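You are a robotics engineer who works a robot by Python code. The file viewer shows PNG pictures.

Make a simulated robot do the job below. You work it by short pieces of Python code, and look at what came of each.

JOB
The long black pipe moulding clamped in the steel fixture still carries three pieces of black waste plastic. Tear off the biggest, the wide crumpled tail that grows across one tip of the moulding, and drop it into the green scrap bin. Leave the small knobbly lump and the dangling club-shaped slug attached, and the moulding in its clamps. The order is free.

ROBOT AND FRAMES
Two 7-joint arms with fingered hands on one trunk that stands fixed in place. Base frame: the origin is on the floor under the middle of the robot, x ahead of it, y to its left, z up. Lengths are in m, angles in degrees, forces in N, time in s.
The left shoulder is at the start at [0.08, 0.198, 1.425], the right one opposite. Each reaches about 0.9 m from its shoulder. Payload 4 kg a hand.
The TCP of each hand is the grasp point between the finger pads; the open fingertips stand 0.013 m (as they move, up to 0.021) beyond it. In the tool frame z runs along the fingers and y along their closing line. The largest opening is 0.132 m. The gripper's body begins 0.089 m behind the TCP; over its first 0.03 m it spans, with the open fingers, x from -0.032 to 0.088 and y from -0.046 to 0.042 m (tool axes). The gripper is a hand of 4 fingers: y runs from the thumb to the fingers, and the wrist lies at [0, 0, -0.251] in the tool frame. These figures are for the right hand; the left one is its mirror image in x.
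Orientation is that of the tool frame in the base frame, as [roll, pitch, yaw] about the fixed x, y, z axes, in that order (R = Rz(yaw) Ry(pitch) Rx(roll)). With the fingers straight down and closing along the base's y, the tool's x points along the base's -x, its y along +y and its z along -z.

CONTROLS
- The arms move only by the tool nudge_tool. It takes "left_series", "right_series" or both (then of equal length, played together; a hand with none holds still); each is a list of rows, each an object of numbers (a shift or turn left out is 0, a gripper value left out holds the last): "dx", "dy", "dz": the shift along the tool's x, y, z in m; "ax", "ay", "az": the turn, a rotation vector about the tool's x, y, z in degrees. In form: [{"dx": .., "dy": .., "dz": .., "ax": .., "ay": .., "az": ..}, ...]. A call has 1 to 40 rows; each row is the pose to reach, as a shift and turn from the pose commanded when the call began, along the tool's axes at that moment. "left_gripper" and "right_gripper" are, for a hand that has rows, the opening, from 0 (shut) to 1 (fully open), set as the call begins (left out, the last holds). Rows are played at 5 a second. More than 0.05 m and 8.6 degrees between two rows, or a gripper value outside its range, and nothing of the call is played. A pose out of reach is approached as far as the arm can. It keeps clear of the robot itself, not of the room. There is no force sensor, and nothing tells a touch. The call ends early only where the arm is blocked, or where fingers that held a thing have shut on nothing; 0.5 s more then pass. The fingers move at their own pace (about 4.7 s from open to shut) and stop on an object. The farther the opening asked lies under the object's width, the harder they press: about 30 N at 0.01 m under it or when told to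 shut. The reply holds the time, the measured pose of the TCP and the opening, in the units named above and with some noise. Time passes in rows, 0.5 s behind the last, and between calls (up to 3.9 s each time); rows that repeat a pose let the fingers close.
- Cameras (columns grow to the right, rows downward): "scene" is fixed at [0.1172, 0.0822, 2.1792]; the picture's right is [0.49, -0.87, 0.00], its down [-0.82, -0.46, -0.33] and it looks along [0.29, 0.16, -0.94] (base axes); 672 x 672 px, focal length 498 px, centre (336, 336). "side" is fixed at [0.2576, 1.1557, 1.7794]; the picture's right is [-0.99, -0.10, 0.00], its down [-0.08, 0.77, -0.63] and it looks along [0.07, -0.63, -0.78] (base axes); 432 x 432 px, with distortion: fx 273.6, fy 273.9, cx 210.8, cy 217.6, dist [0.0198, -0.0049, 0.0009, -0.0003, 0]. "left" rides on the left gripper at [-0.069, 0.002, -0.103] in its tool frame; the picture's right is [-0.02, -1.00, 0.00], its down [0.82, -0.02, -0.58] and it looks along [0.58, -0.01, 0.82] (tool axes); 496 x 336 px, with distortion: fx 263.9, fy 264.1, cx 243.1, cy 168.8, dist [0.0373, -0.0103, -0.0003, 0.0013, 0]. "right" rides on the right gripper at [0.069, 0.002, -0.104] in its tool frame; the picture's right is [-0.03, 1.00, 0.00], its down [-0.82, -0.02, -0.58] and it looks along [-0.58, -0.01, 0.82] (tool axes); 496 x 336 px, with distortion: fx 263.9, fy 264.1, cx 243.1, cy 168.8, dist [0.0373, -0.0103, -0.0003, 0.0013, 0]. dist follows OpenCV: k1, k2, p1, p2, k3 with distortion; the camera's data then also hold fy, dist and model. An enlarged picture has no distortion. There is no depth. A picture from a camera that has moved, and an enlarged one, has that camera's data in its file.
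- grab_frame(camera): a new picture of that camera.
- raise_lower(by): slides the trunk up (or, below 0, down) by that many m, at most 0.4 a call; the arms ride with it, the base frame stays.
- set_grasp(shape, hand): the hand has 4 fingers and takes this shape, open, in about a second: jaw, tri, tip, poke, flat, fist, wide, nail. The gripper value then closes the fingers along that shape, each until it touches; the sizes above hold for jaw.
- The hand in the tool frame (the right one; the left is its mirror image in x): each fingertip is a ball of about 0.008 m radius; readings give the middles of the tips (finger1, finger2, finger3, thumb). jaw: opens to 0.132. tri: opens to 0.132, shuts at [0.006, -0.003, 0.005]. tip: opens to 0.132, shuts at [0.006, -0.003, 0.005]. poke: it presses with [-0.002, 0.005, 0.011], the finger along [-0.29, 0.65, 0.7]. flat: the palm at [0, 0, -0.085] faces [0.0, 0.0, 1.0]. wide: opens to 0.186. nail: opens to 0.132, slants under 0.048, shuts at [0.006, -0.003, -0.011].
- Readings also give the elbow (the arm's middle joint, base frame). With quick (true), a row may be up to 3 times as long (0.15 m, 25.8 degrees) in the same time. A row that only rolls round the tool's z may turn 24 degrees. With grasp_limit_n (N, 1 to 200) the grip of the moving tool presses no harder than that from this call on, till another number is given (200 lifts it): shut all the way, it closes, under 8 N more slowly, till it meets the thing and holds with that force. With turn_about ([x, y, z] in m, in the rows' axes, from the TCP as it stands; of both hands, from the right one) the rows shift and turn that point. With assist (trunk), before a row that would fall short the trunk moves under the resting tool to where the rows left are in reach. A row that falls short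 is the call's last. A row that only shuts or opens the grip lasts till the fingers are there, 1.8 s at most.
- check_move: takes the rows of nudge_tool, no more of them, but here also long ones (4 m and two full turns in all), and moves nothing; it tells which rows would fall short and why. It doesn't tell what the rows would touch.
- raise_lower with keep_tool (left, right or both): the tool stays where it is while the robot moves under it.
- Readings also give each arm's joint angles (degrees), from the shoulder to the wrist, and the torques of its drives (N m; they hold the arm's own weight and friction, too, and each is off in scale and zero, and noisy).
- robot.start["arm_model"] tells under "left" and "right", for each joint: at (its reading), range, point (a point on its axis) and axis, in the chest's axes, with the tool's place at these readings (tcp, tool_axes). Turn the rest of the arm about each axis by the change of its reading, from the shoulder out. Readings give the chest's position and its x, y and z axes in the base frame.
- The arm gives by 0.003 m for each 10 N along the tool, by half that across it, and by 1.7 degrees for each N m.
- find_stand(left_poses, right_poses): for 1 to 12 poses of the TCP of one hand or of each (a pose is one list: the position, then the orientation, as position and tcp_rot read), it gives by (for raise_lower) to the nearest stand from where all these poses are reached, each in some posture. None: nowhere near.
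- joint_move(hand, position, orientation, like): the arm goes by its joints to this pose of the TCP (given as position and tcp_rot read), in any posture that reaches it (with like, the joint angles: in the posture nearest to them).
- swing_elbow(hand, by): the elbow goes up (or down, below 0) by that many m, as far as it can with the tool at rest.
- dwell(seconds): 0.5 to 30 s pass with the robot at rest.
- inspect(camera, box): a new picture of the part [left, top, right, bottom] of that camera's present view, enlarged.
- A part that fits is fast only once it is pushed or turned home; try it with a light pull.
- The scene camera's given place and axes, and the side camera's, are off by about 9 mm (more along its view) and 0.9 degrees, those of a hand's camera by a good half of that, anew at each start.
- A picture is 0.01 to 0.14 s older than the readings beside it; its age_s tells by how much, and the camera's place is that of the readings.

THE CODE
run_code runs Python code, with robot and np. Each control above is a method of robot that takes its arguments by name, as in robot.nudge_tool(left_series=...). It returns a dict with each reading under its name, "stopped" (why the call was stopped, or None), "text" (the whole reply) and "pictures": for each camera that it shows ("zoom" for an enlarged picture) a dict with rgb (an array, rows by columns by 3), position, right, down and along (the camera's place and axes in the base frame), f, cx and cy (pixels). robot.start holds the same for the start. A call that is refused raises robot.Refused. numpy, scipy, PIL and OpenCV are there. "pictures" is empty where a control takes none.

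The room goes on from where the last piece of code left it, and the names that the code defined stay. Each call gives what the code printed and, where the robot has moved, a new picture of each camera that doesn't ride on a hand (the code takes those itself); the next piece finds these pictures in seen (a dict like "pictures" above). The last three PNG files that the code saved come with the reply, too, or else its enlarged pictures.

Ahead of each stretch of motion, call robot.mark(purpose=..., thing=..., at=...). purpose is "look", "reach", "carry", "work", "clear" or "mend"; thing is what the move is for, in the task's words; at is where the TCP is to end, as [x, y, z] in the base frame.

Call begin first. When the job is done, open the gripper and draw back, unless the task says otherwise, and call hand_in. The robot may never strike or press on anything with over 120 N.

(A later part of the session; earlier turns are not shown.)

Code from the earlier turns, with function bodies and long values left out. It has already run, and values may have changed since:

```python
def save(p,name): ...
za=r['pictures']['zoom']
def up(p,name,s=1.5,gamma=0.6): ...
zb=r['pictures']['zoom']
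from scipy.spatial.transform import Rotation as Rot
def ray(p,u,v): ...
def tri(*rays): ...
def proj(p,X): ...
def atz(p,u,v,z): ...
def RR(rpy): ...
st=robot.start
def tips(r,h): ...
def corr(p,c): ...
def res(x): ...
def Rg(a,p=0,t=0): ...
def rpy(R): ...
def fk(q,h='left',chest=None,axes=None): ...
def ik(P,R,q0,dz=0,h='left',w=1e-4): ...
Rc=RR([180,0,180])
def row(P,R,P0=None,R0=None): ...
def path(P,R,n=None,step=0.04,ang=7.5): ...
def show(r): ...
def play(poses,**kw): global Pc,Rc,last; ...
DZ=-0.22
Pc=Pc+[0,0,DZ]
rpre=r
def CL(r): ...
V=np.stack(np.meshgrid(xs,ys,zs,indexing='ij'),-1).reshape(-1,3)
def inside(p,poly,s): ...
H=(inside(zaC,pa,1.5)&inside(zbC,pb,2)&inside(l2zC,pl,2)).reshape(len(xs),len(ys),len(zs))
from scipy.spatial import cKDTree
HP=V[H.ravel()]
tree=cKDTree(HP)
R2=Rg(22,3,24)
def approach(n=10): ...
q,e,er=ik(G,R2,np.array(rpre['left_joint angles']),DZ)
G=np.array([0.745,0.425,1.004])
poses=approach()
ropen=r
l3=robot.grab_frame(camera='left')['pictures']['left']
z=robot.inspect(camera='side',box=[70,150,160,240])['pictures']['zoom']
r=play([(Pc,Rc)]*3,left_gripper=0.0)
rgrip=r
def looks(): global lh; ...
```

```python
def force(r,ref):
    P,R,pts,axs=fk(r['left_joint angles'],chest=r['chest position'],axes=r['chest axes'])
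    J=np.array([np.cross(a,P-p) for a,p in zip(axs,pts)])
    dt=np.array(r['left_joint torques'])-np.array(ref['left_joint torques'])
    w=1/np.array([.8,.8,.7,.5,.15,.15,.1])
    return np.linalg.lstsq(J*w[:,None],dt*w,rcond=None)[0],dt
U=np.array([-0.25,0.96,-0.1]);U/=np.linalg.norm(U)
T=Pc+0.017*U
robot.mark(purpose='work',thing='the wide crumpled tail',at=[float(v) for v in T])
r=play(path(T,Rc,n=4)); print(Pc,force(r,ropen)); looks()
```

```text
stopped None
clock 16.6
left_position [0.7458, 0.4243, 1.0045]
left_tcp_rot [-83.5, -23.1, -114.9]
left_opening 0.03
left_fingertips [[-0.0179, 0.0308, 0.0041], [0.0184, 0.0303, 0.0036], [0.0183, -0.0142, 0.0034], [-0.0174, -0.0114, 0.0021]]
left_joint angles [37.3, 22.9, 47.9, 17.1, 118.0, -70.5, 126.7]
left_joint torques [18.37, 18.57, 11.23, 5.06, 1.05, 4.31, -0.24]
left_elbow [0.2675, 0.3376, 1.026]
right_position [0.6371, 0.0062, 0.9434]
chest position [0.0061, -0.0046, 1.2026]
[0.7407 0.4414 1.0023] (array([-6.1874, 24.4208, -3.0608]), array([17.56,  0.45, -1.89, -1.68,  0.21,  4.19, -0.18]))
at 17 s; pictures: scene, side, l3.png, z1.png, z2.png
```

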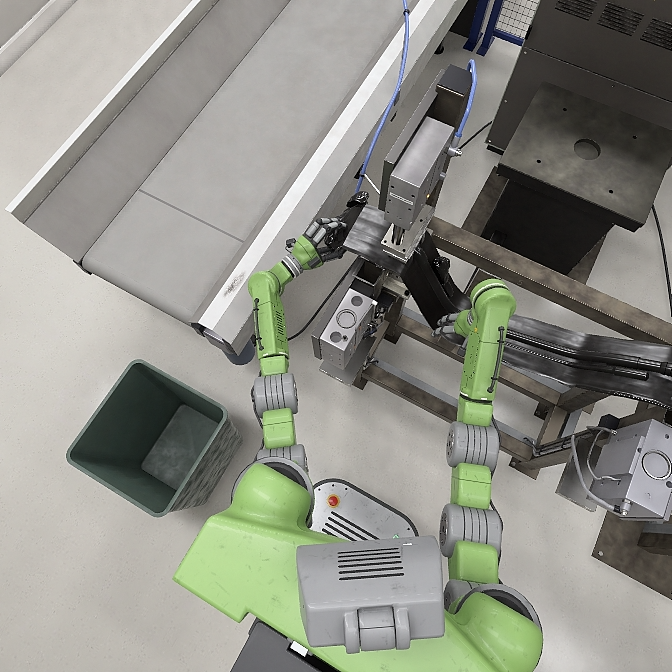

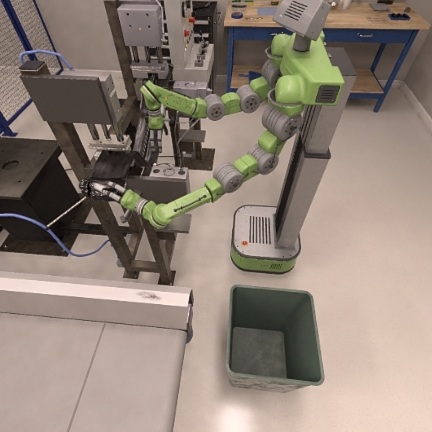

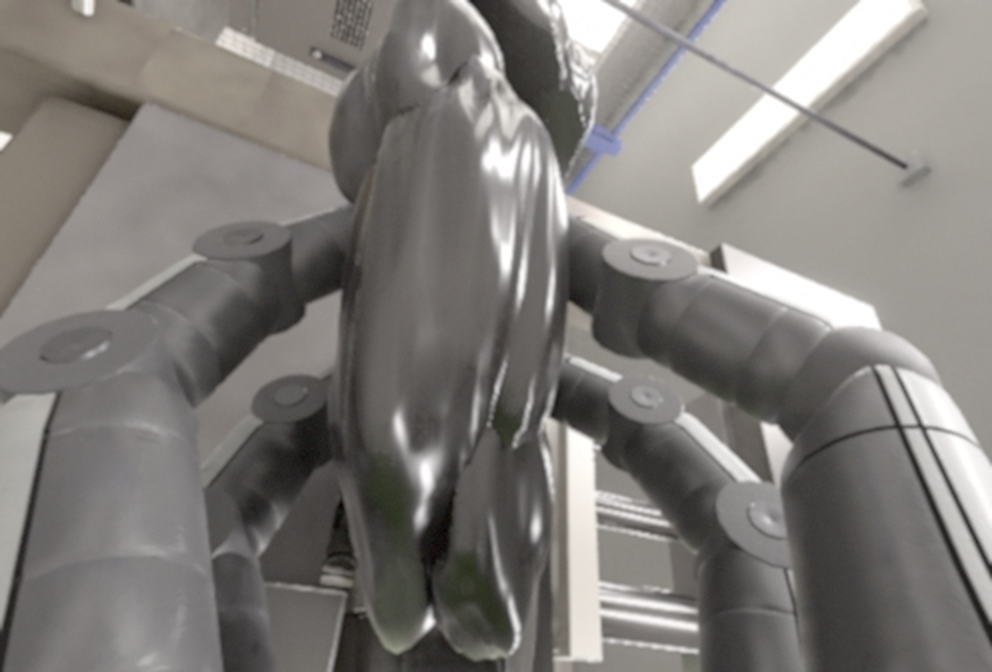

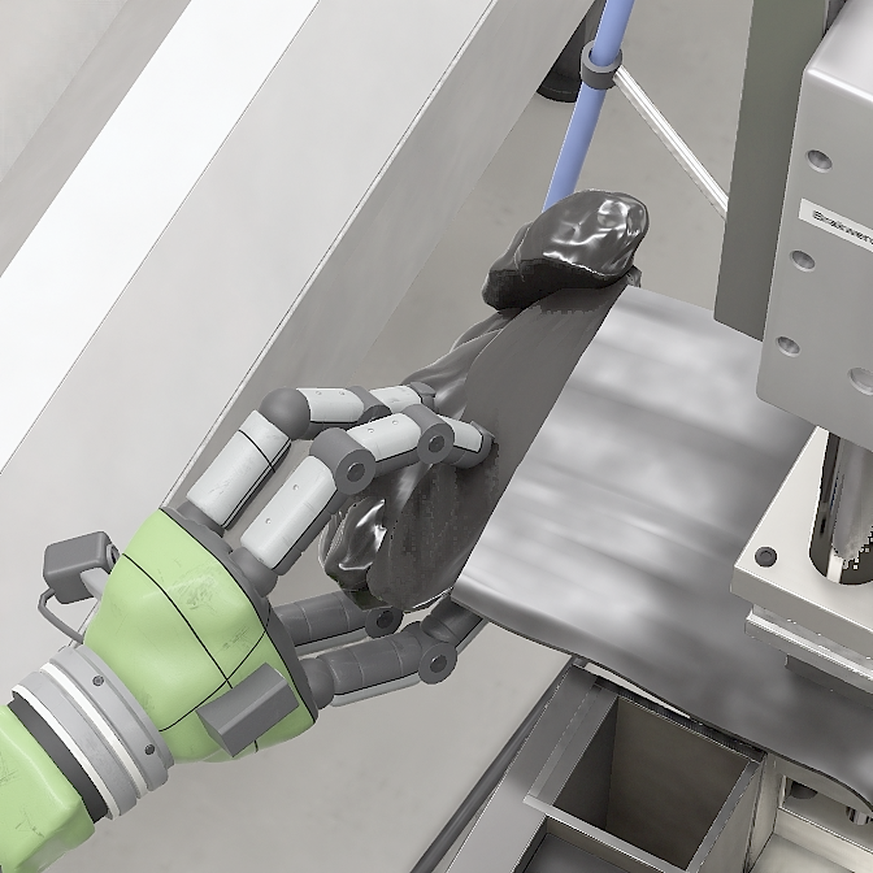

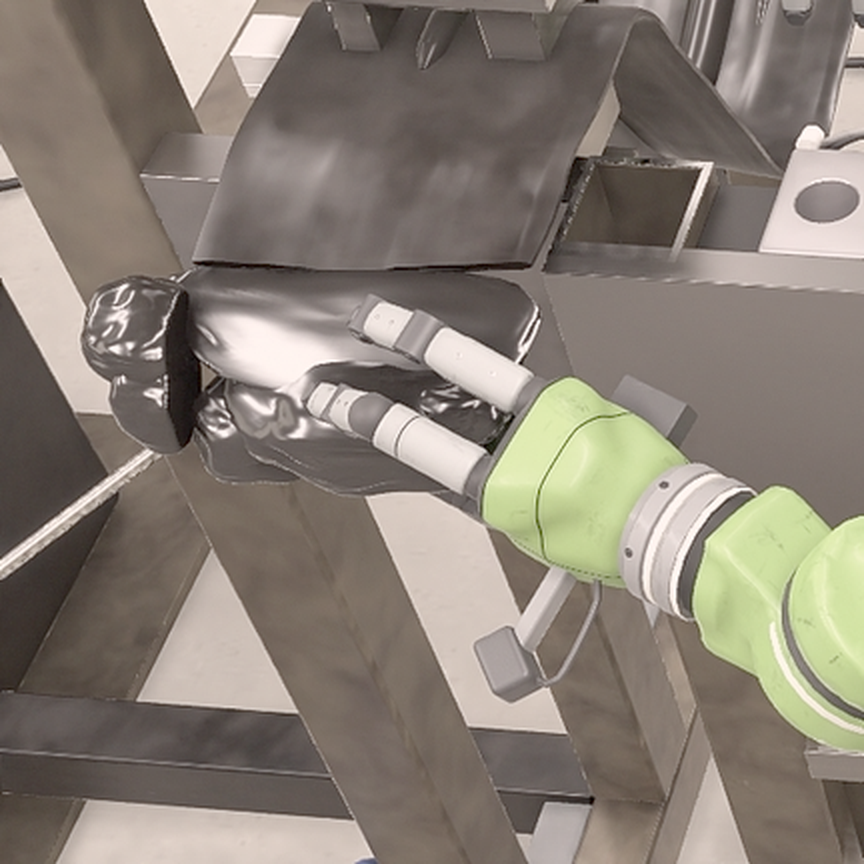

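```python
SEAM=np.array([0.75,0.39,1.03])
def bend(deg,pull):
    Q=Rot.from_euler('x',deg,degrees=True).as_matrix()
    return SEAM+Q@(G+pull*U-SEAM),Q@R2
poses=[bend(14*k/6,0.017+0.006*k/6) for k in range(1,7)]
robot.mark(purpose='work',thing='the wide crumpled tail',at=[float(v) for v in poses[-1][0]])
r=play(poses); print(Pc,rpy(Rc),force(r,ropen)); looks()
```

```text
stopped None
clock 18.2
left_position [0.7454, 0.4253, 1.0091]
left_tcp_rot [-88.8, -14.4, -114.0]
left_opening 0.03
left_fingertips [[-0.0185, 0.0387, 0.0051], [0.0185, 0.0324, 0.0049], [0.0183, -0.0142, 0.0034], [-0.0192, -0.0067, 0.0002]]
left_joint angles [38.3, 23.8, 49.5, 17.8, 111.4, -72.8, 125.2]
left_joint torques [32.08, 31.88, 20.25, 12.4, 1.72, 8.43, -2.32]
left_elbow [0.2674, 0.3431, 1.0372]
right_position [0.6381, 0.0051, 0.9434]
chest position [0.0075, -0.007, 1.2018]
[0.7392 0.4523 1.0164] [-88.99443337218986, -10.387894475136381, -112.3539344630385] (array([-3.5688, 44.1652,  7.927 ]), array([31.27, 13.76,  7.13,  5.66,  0.88,  8.31, -2.26]))
at 18 s; pictures: scene, side, l3.png, z1.png, z2.png
```

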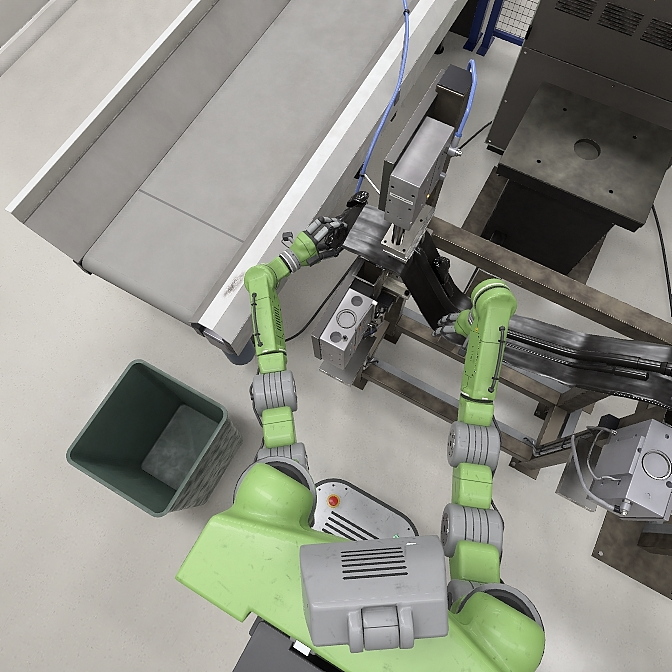

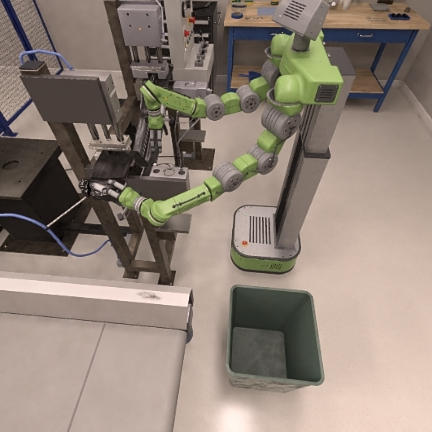

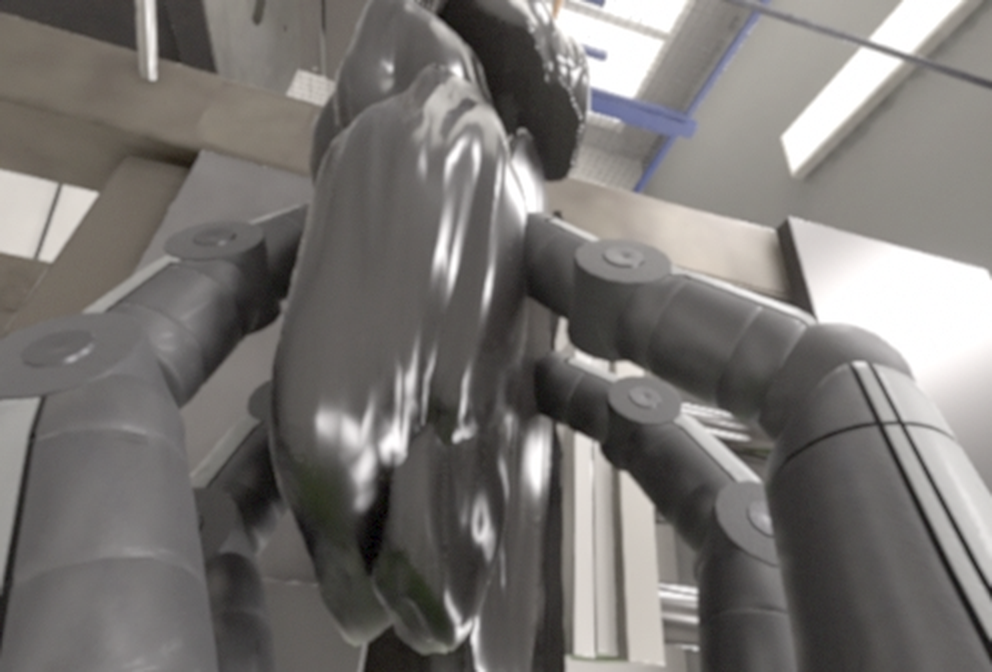

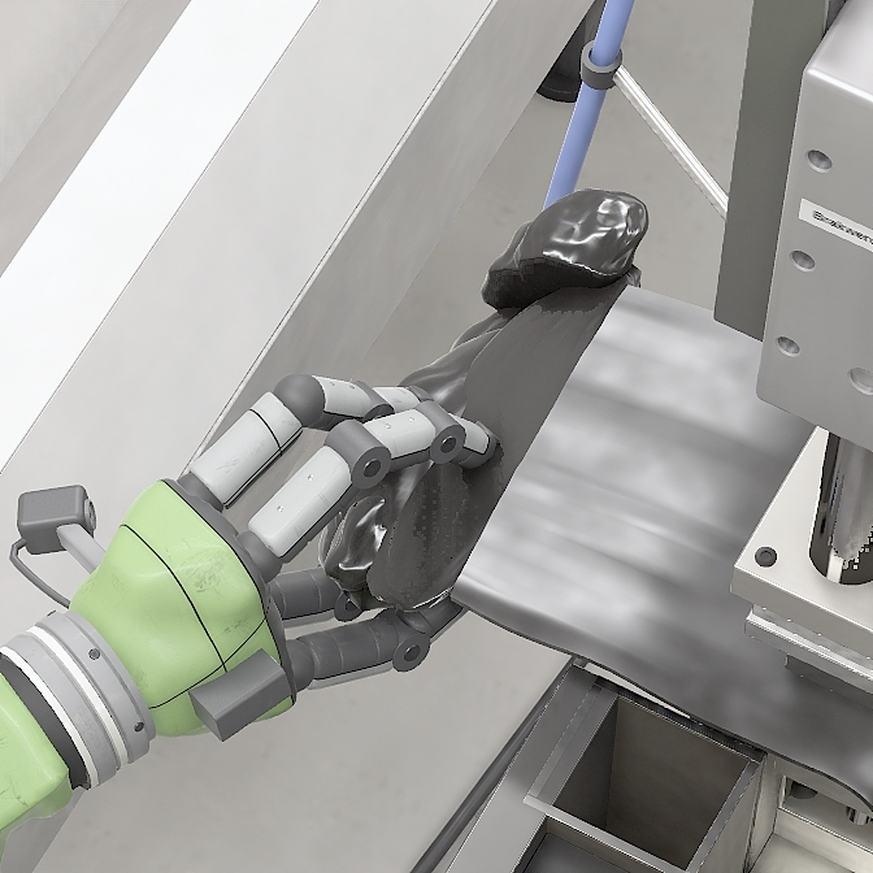

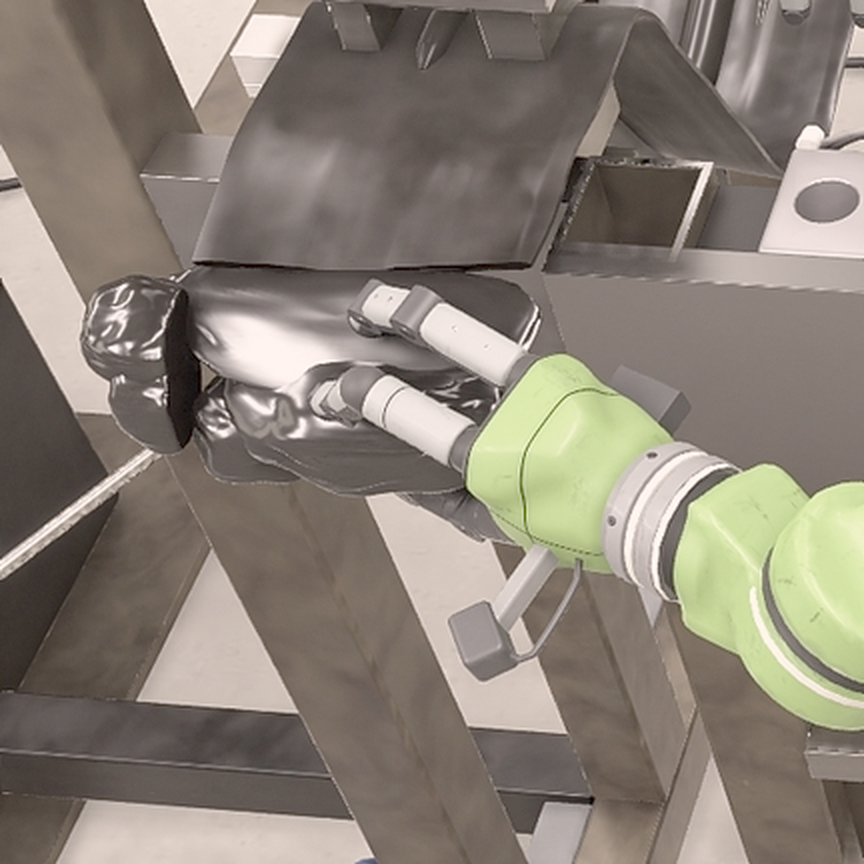

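```python
def wrench(r,ref):
    P,R,pts,axs=fk(r['left_joint angles'],chest=r['chest position'],axes=r['chest axes'])
    J=np.array([np.r_[np.cross(a,SEAM-p),a] for a,p in zip(axs,pts)])
    dt=np.array(r['left_joint torques'])-np.array(ref['left_joint torques'])
    w=1/np.array([.8,.8,.7,.5,.15,.15,.1])
    A=np.vstack([J*w[:,None],np.diag([0.01]*3+[0.4]*3)])
    return np.linalg.lstsq(A,np.r_[dt*w,np.zeros(6)],rcond=None)[0]
print(wrench(last,ropen))
poses=[bend(14+5*k/5,0.023+0.010*k/5) for k in range(1,6)]
robot.mark(purpose='work',thing='the wide crumpled tail',at=[float(v) for v in poses[-1][0]])
r=play(poses); print(Pc,rpy(Rc),force(r,ropen),wrench(r,ropen)); looks()
```

```text
[ 5.3294 51.5948  6.5886  3.018  -1.5064 -2.1719]
clock: 19.7
left_position: [0.7447, 0.4269, 1.0084]
left_tcp_rot: [-89.0, -13.2, -114.9]
left_opening: 0.0306
left_shape: jaw
left_fingertips: [[-0.0176, 0.0376, 0.0061], [0.0185, 0.0324, 0.0049], [0.0183, -0.0142, 0.0034], [-0.0192, -0.0067, 0.0002]]
left_joint angles: [37.5, 24.6, 48.7, 17.8, 111.1, -73.1, 124.1]
left_joint torques: [14.44, 22.19, 14.07, 7.06, 0.3, 2.94, -1.11]
left_elbow: [0.2695, 0.3462, 1.0354]
right_position: [0.636, 0.0138, 0.9438]
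right_tcp_rot: [-179.9, -0.1, -179.7]
right_opening: 0.1321
right_shape: jaw
right_fingertips: [[0.0179, 0.0739, 0.0054], [-0.0179, 0.0734, 0.0049], [-0.018, -0.0734, 0.0051], [0.0184, -0.0738, 0.0047]]
right_joint angles: [-20.9, 53.2, 19.0, 46.3, 104.4, 165.2, 35.2]
right_joint torques: [-1.17, 17.28, 15.53, 3.51, -0.06, 0.03, 0.1]
right_elbow: [0.3658, -0.0873, 1.0847]
left joints allow a turn about the tool's z of: [310.0, -50.0]
trunk travel left (down, up): [-0.612, 0.228]
chest position: [0.0048, 0.0016, 1.2027]
chest axes: [[1.0, 0.0006, -0.0039], [-0.0006, 1.0, 0.0003], [0.0039, -0.0003, 1.0]]
stopped in row 5 (left hand): the arm was blocked; the commanded pose is now the measured one
stopped stopped in row 5 (left hand): the arm was blocked; the commanded pose is now the measured one
clock 19.7
left_position [0.7447, 0.4269, 1.0084]
left_tcp_rot [-89.0, -13.2, -114.9]
left_opening 0.0306
left_fingertips [[-0.0176, 0.0376, 0.0061], [0.0185, 0.0324, 0.0049], [0.0183, -0.0142, 0.0034], [-0.0192, -0.0067, 0.0002]]
left_joint angles [37.5, 24.6, 48.7, 17.8, 111.1, -73.1, 124.1]
left_joint torques [14.44, 22.19, 14.07, 7.06, 0.3, 2.94, -1.11]
left_elbow [0.2695, 0.3462, 1.0354]
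right_position [0.636, 0.0138, 0.9438]
chest position [0.0048, 0.0016, 1.2027]
[0.7392 0.4523 1.0164] [-88.99443337218986, -10.387894475136381, -112.3539344630385] (array([-3.9326, 18.094 , -0.5312]), array([13.63,  4.07,  0.95,  0.32, -0.54,  2.82, -1.05])) [ 4.8114 25.3713 -1.8683  1.2142 -0.9242 -2.4883]
at 20 s; pictures: scene, side, l3.png, z1.png, z2.png
```

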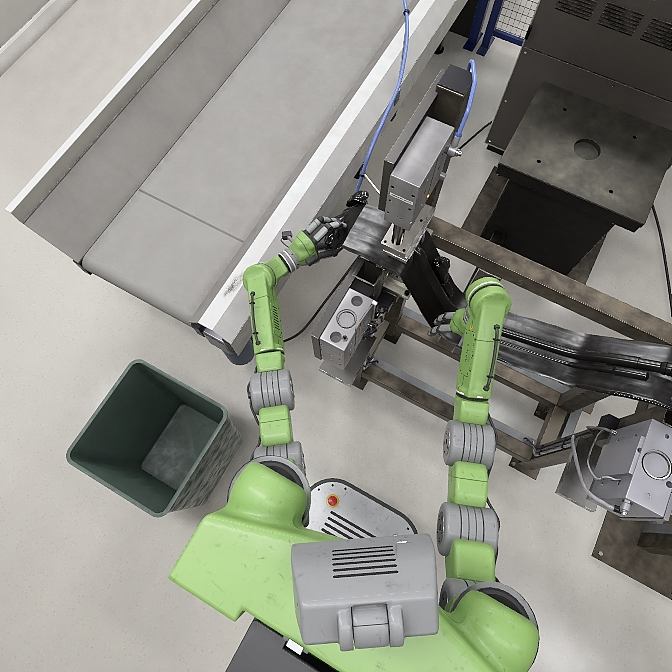

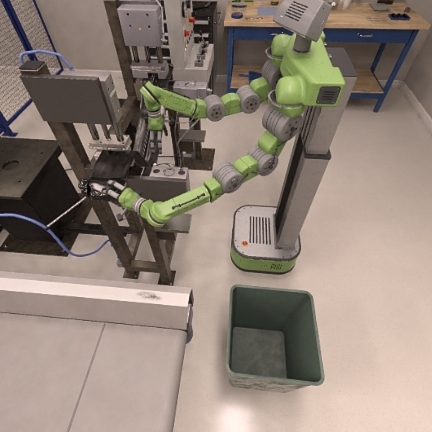

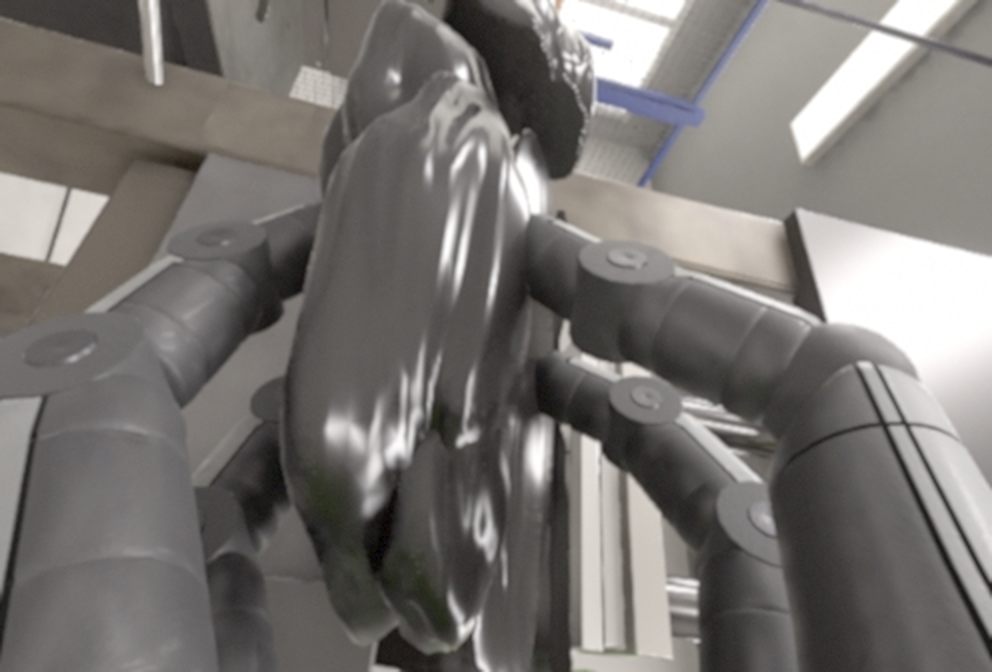

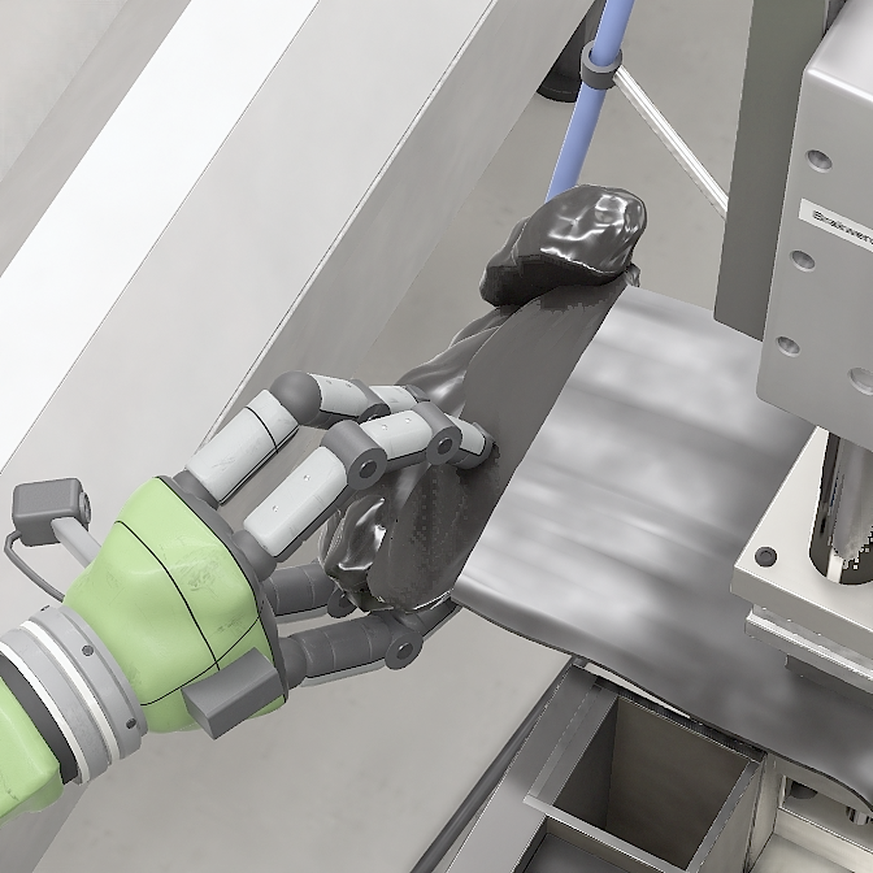

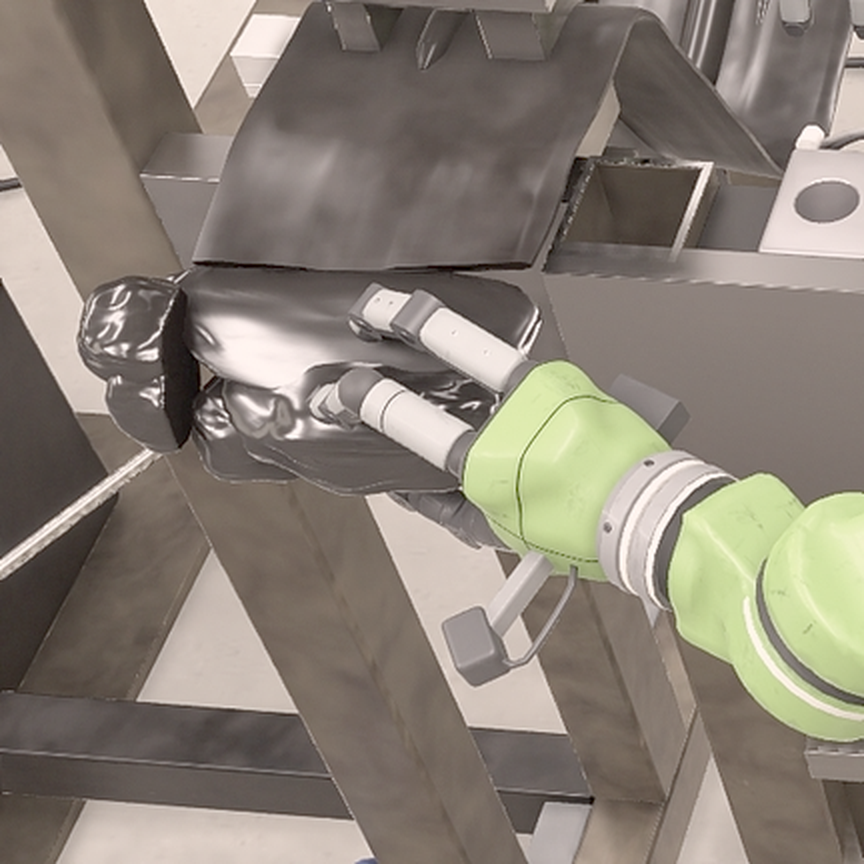

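```python
def sync(r):
    global Pc,Rc
    Pc=np.array(r['left_position']); Rc=RR(r['left_tcp_rot'])
sync(last)
T=G+0.027*np.array([-0.1,0.55,-0.83])
robot.mark(purpose='work',thing='the wide crumpled tail',at=[float(v) for v in T])
r=play(path(T,Rot.from_euler('x',-4,degrees=True).as_matrix()@R2,n=8)); print(Pc,rpy(Rc),force(r,ropen),wrench(r,ropen)); looks()
```

```text
stopped None
clock 21.7
left_position [0.7446, 0.4304, 1.0004]
left_tcp_rot [-81.4, -23.1, -115.2]
left_opening 0.0301
left_fingertips [[-0.0182, 0.0297, 0.0049], [0.0171, 0.0289, 0.0044], [0.0183, -0.0142, 0.0034], [-0.0173, -0.0149, 0.0033]]
left_joint angles [37.5, 26.5, 42.0, 16.8, 121.7, -71.0, 123.2]
left_joint torques [21.1, 4.95, -1.12, -4.31, -3.11, 5.57, 0.13]
left_elbow [0.275, 0.345, 1.0261]
right_position [0.634, 0.0045, 0.9455]
chest position [0.0004, -0.0073, 1.204]
[0.7423 0.4398 0.9816] [-81.42085103690785, -26.910426541213425, -114.8043473142217] (array([  1.2115,  31.3777, -25.4658]), array([ 20.29, -13.17, -14.24, -11.05,  -3.95,   5.45,   0.19])) [  1.8905  31.8188 -25.6693  -0.3979  -0.2568  -0.6464]
at 22 s; pictures: scene, side, l3.png, z1.png, z2.png
```

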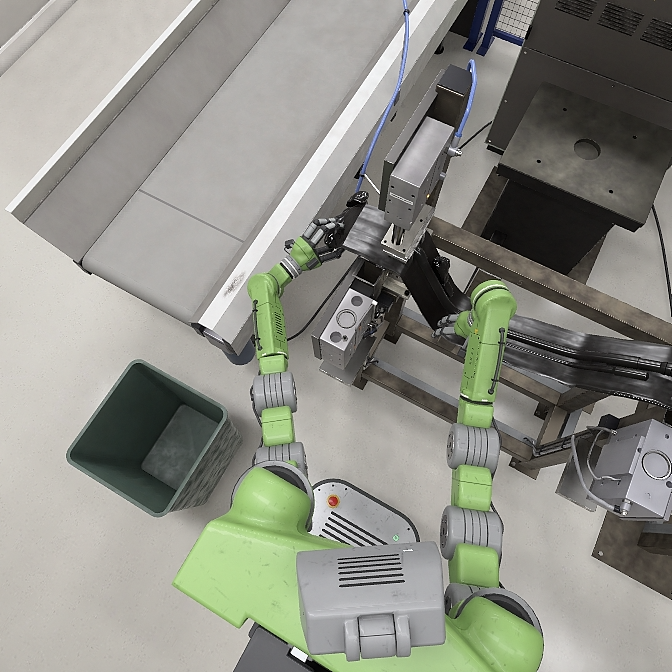

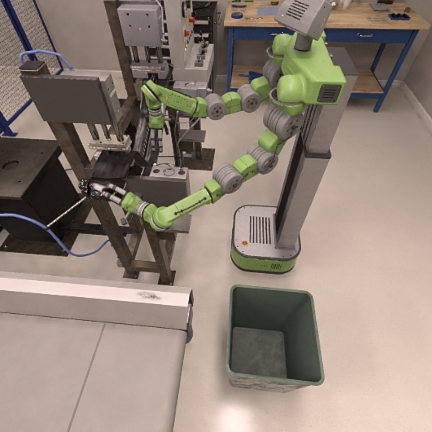

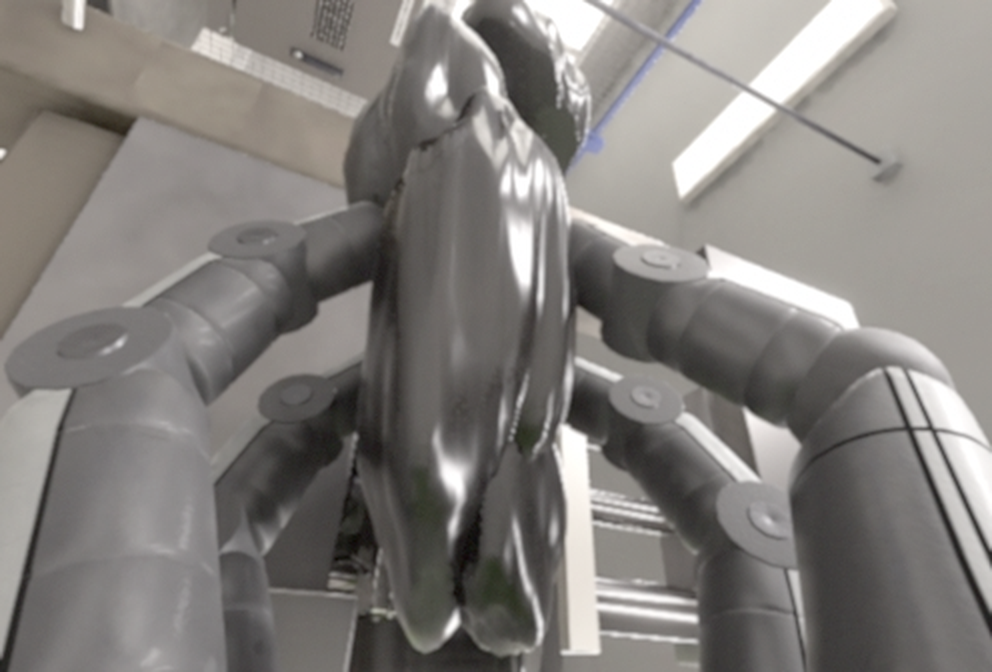

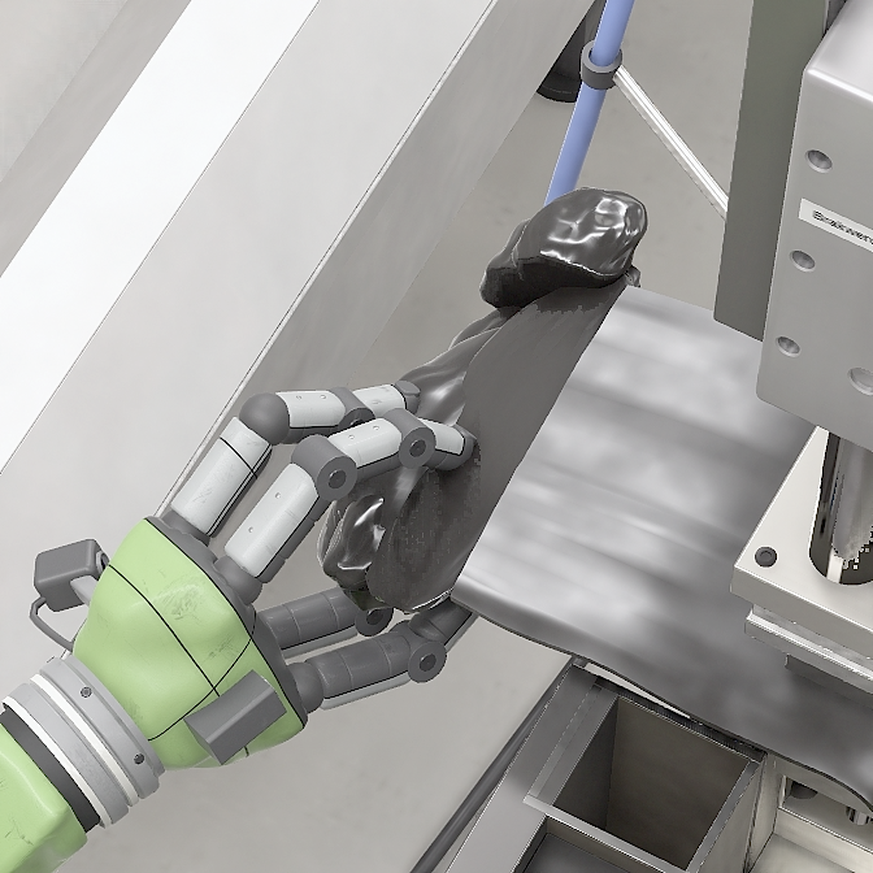

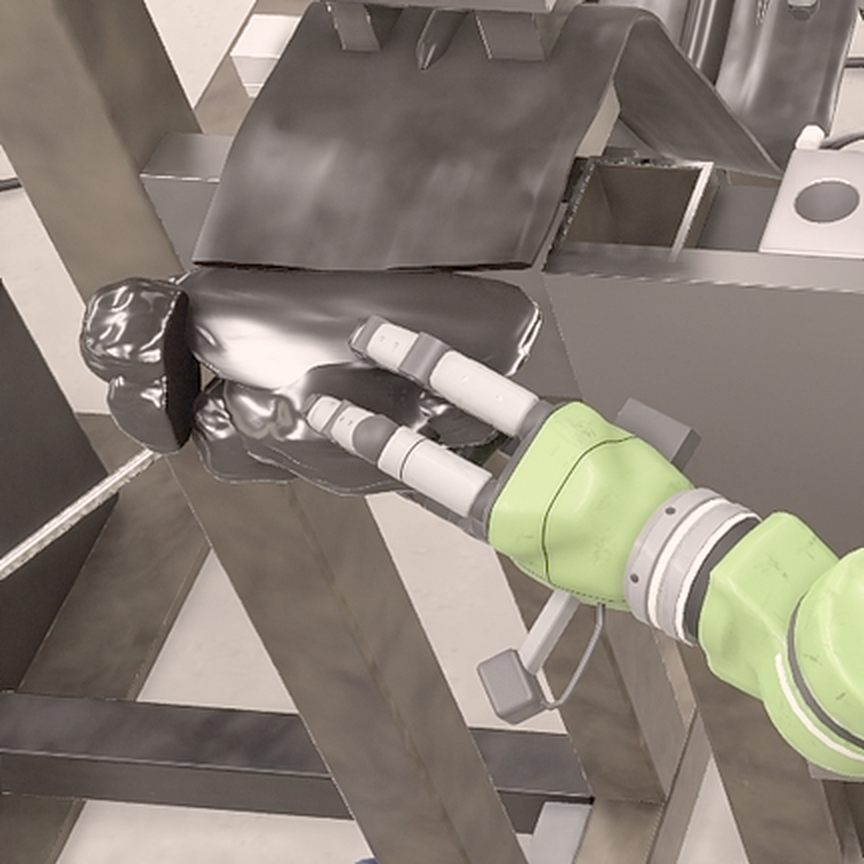

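```python
def defl(r):
    P,R,pts,axs=fk(r['left_joint angles'],chest=r['chest position'],axes=r['chest axes'])
    return P-np.array(r['left_position']), np.degrees(Rot.from_matrix(R@RR(r['left_tcp_rot']).T).as_rotvec())
for n,r in (('start',st),('pre',rpre),('open',ropen),('grip',rgrip),('now',last)): print(n,*defl(r),r['chest axes'])
print(tips(rgrip,'left'),tips(last,'left'))
z=robot.inspect(camera='scene',box=[300,170,400,270])['pictures']['zoom']
a=(np.asarray(z['rgb']).astype(float)*0.5+np.asarray(za['rgb'])*0.5); up({'rgb':a},'z1.png',1.5)
z=robot.inspect(camera='side',box=[70,155,142,227])['pictures']['zoom']
a=(np.asarray(z['rgb']).astype(float)*0.5+np.asarray(zb['rgb'])*0.5); up({'rgb':a},'z2.png',2)
z=robot.grab_frame(camera='right')['pictures']['right']; up(z,'z3.png',2)
```

```text
start [-0.0036 -0.0011  0.0019] [ 0.0499 -0.1704 -0.0833] [[1.0, -0.0002, -0.003], [0.0002, 1.0, -0.0013], [0.003, 0.0013, 1.0]]
pre [-0.0025 -0.0022  0.0035] [ 0.2953 -0.1993  0.0322] [[1.0, 0.0, -0.0028], [0.0, 1.0, -0.0019], [0.0028, 0.0019, 1.0]]
open [-0.0039 -0.0018  0.0033] [ 0.102  -0.1339 -0.1027] [[1.0, 0.0, -0.0032], [0.0, 1.0, -0.0015], [0.0032, 0.0015, 1.0]]
grip [-0.0029 -0.0009  0.0028] [-0.0691  0.0053 -0.0258] [[1.0, -0.0004, -0.0042], [0.0004, 1.0, -0.0013], [0.0042, 0.0013, 1.0]]
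now [-0.0033 -0.001   0.0052] [ 0.045  -0.1796  0.0273] [[1.0, -0.0011, -0.0004], [0.0011, 1.0, 0.0064], [0.0004, -0.0064, 1.0]]
[[0.7541 0.4242 0.9697]
 [0.74   0.3941 0.9843]
 [0.7415 0.4126 1.0252]
 [0.7548 0.4434 1.0091]] [[0.7553 0.4314 0.9669]
 [0.7411 0.4026 0.9814]
 [0.741  0.4198 1.021 ]
 [0.7549 0.4498 1.0076]]
at 22 s; pictures: z1.png, z2.png, z3.png
```

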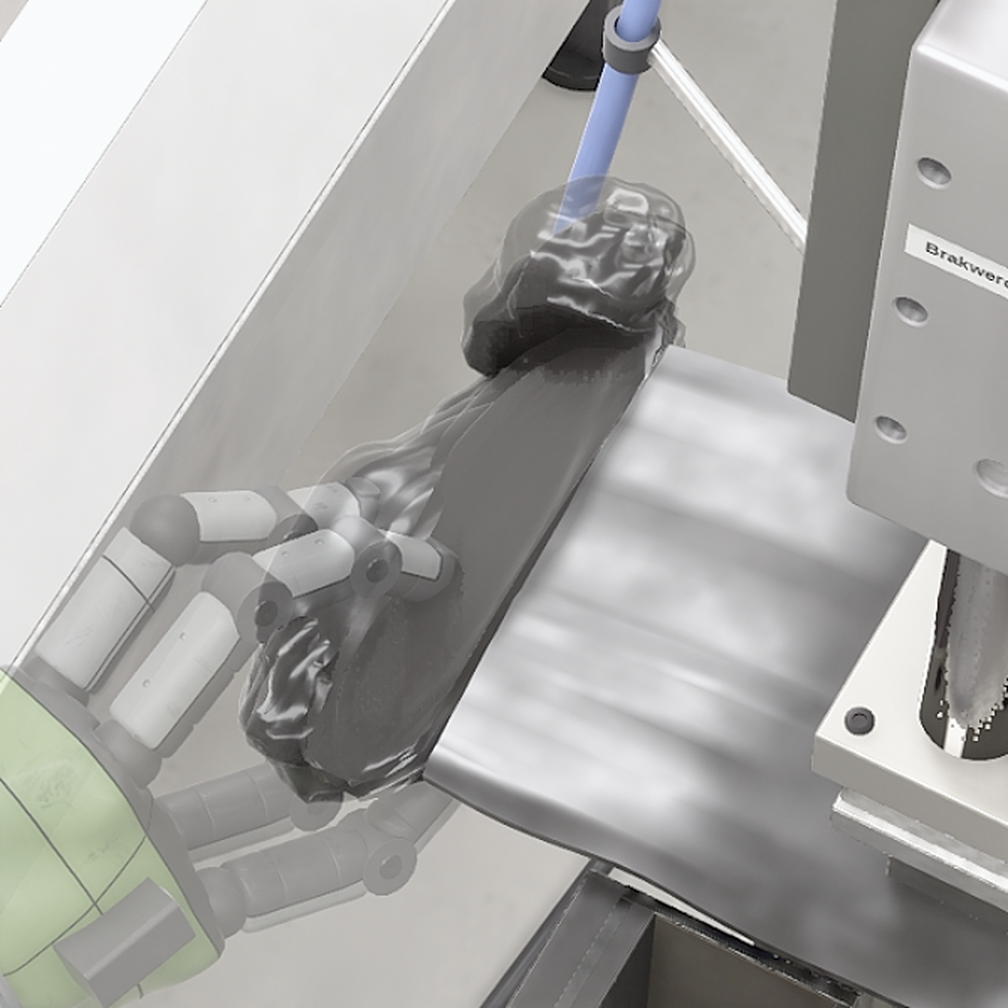

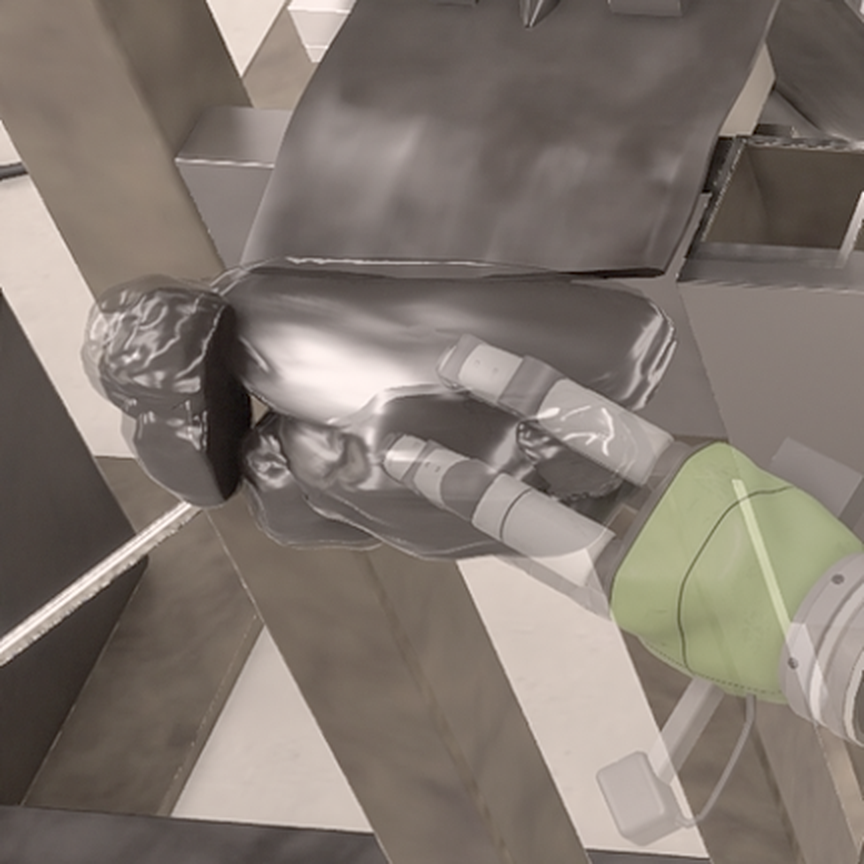

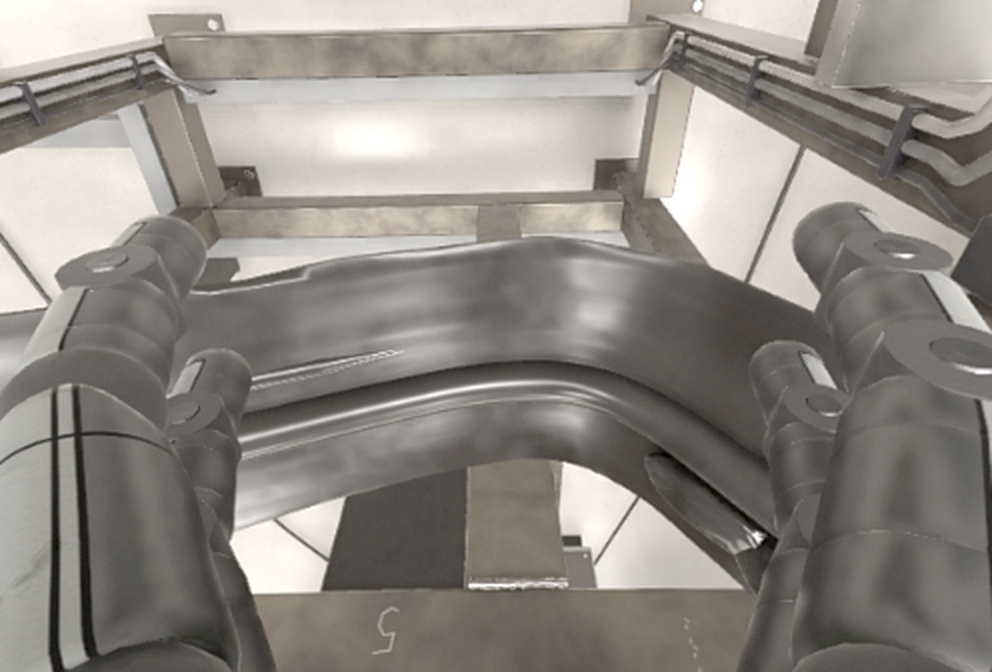

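```python
Pm=np.array(last['left_position'])
T=Pm+np.array([-0.005,0.004,0.032])
robot.mark(purpose='work',thing='the wide crumpled tail',at=[float(v) for v in T])
r=play(path(T,R2,n=8)); print(Pc,rpy(Rc),force(r,ropen),wrench(r,ropen)); looks()
```

```text
stopped None
clock 24.1
left_position [0.743, 0.4389, 1.0315]
left_tcp_rot [-84.1, -21.3, -113.2]
left_opening 0.0301
left_fingertips [[-0.0182, 0.0349, 0.0052], [0.0181, 0.0339, 0.0046], [0.0186, -0.0096, 0.0011], [-0.0166, -0.0087, 0.0009]]
left_joint angles [37.9, 20.3, 53.1, 19.6, 113.8, -69.1, 130.4]
left_joint torques [0.85, 19.37, 13.92, 7.34, 1.21, 0.34, -0.08]
left_elbow [0.2628, 0.3364, 1.0333]
right_position [0.6379, 0.0088, 0.9451]
chest position [0.0056, 0.0027, 1.2035]
[0.7396 0.4344 1.0324] [-83.24632486803158, -23.267849301888194, -114.02985081753165] (array([0.5945, 0.3298, 1.6114]), array([ 0.04,  1.25,  0.8 ,  0.6 ,  0.37,  0.22, -0.02])) [ 1.557   0.9809  1.1297  0.0208 -0.1653 -0.3244]
at 24 s; pictures: scene, side, l3.png, z1.png, z2.png
```

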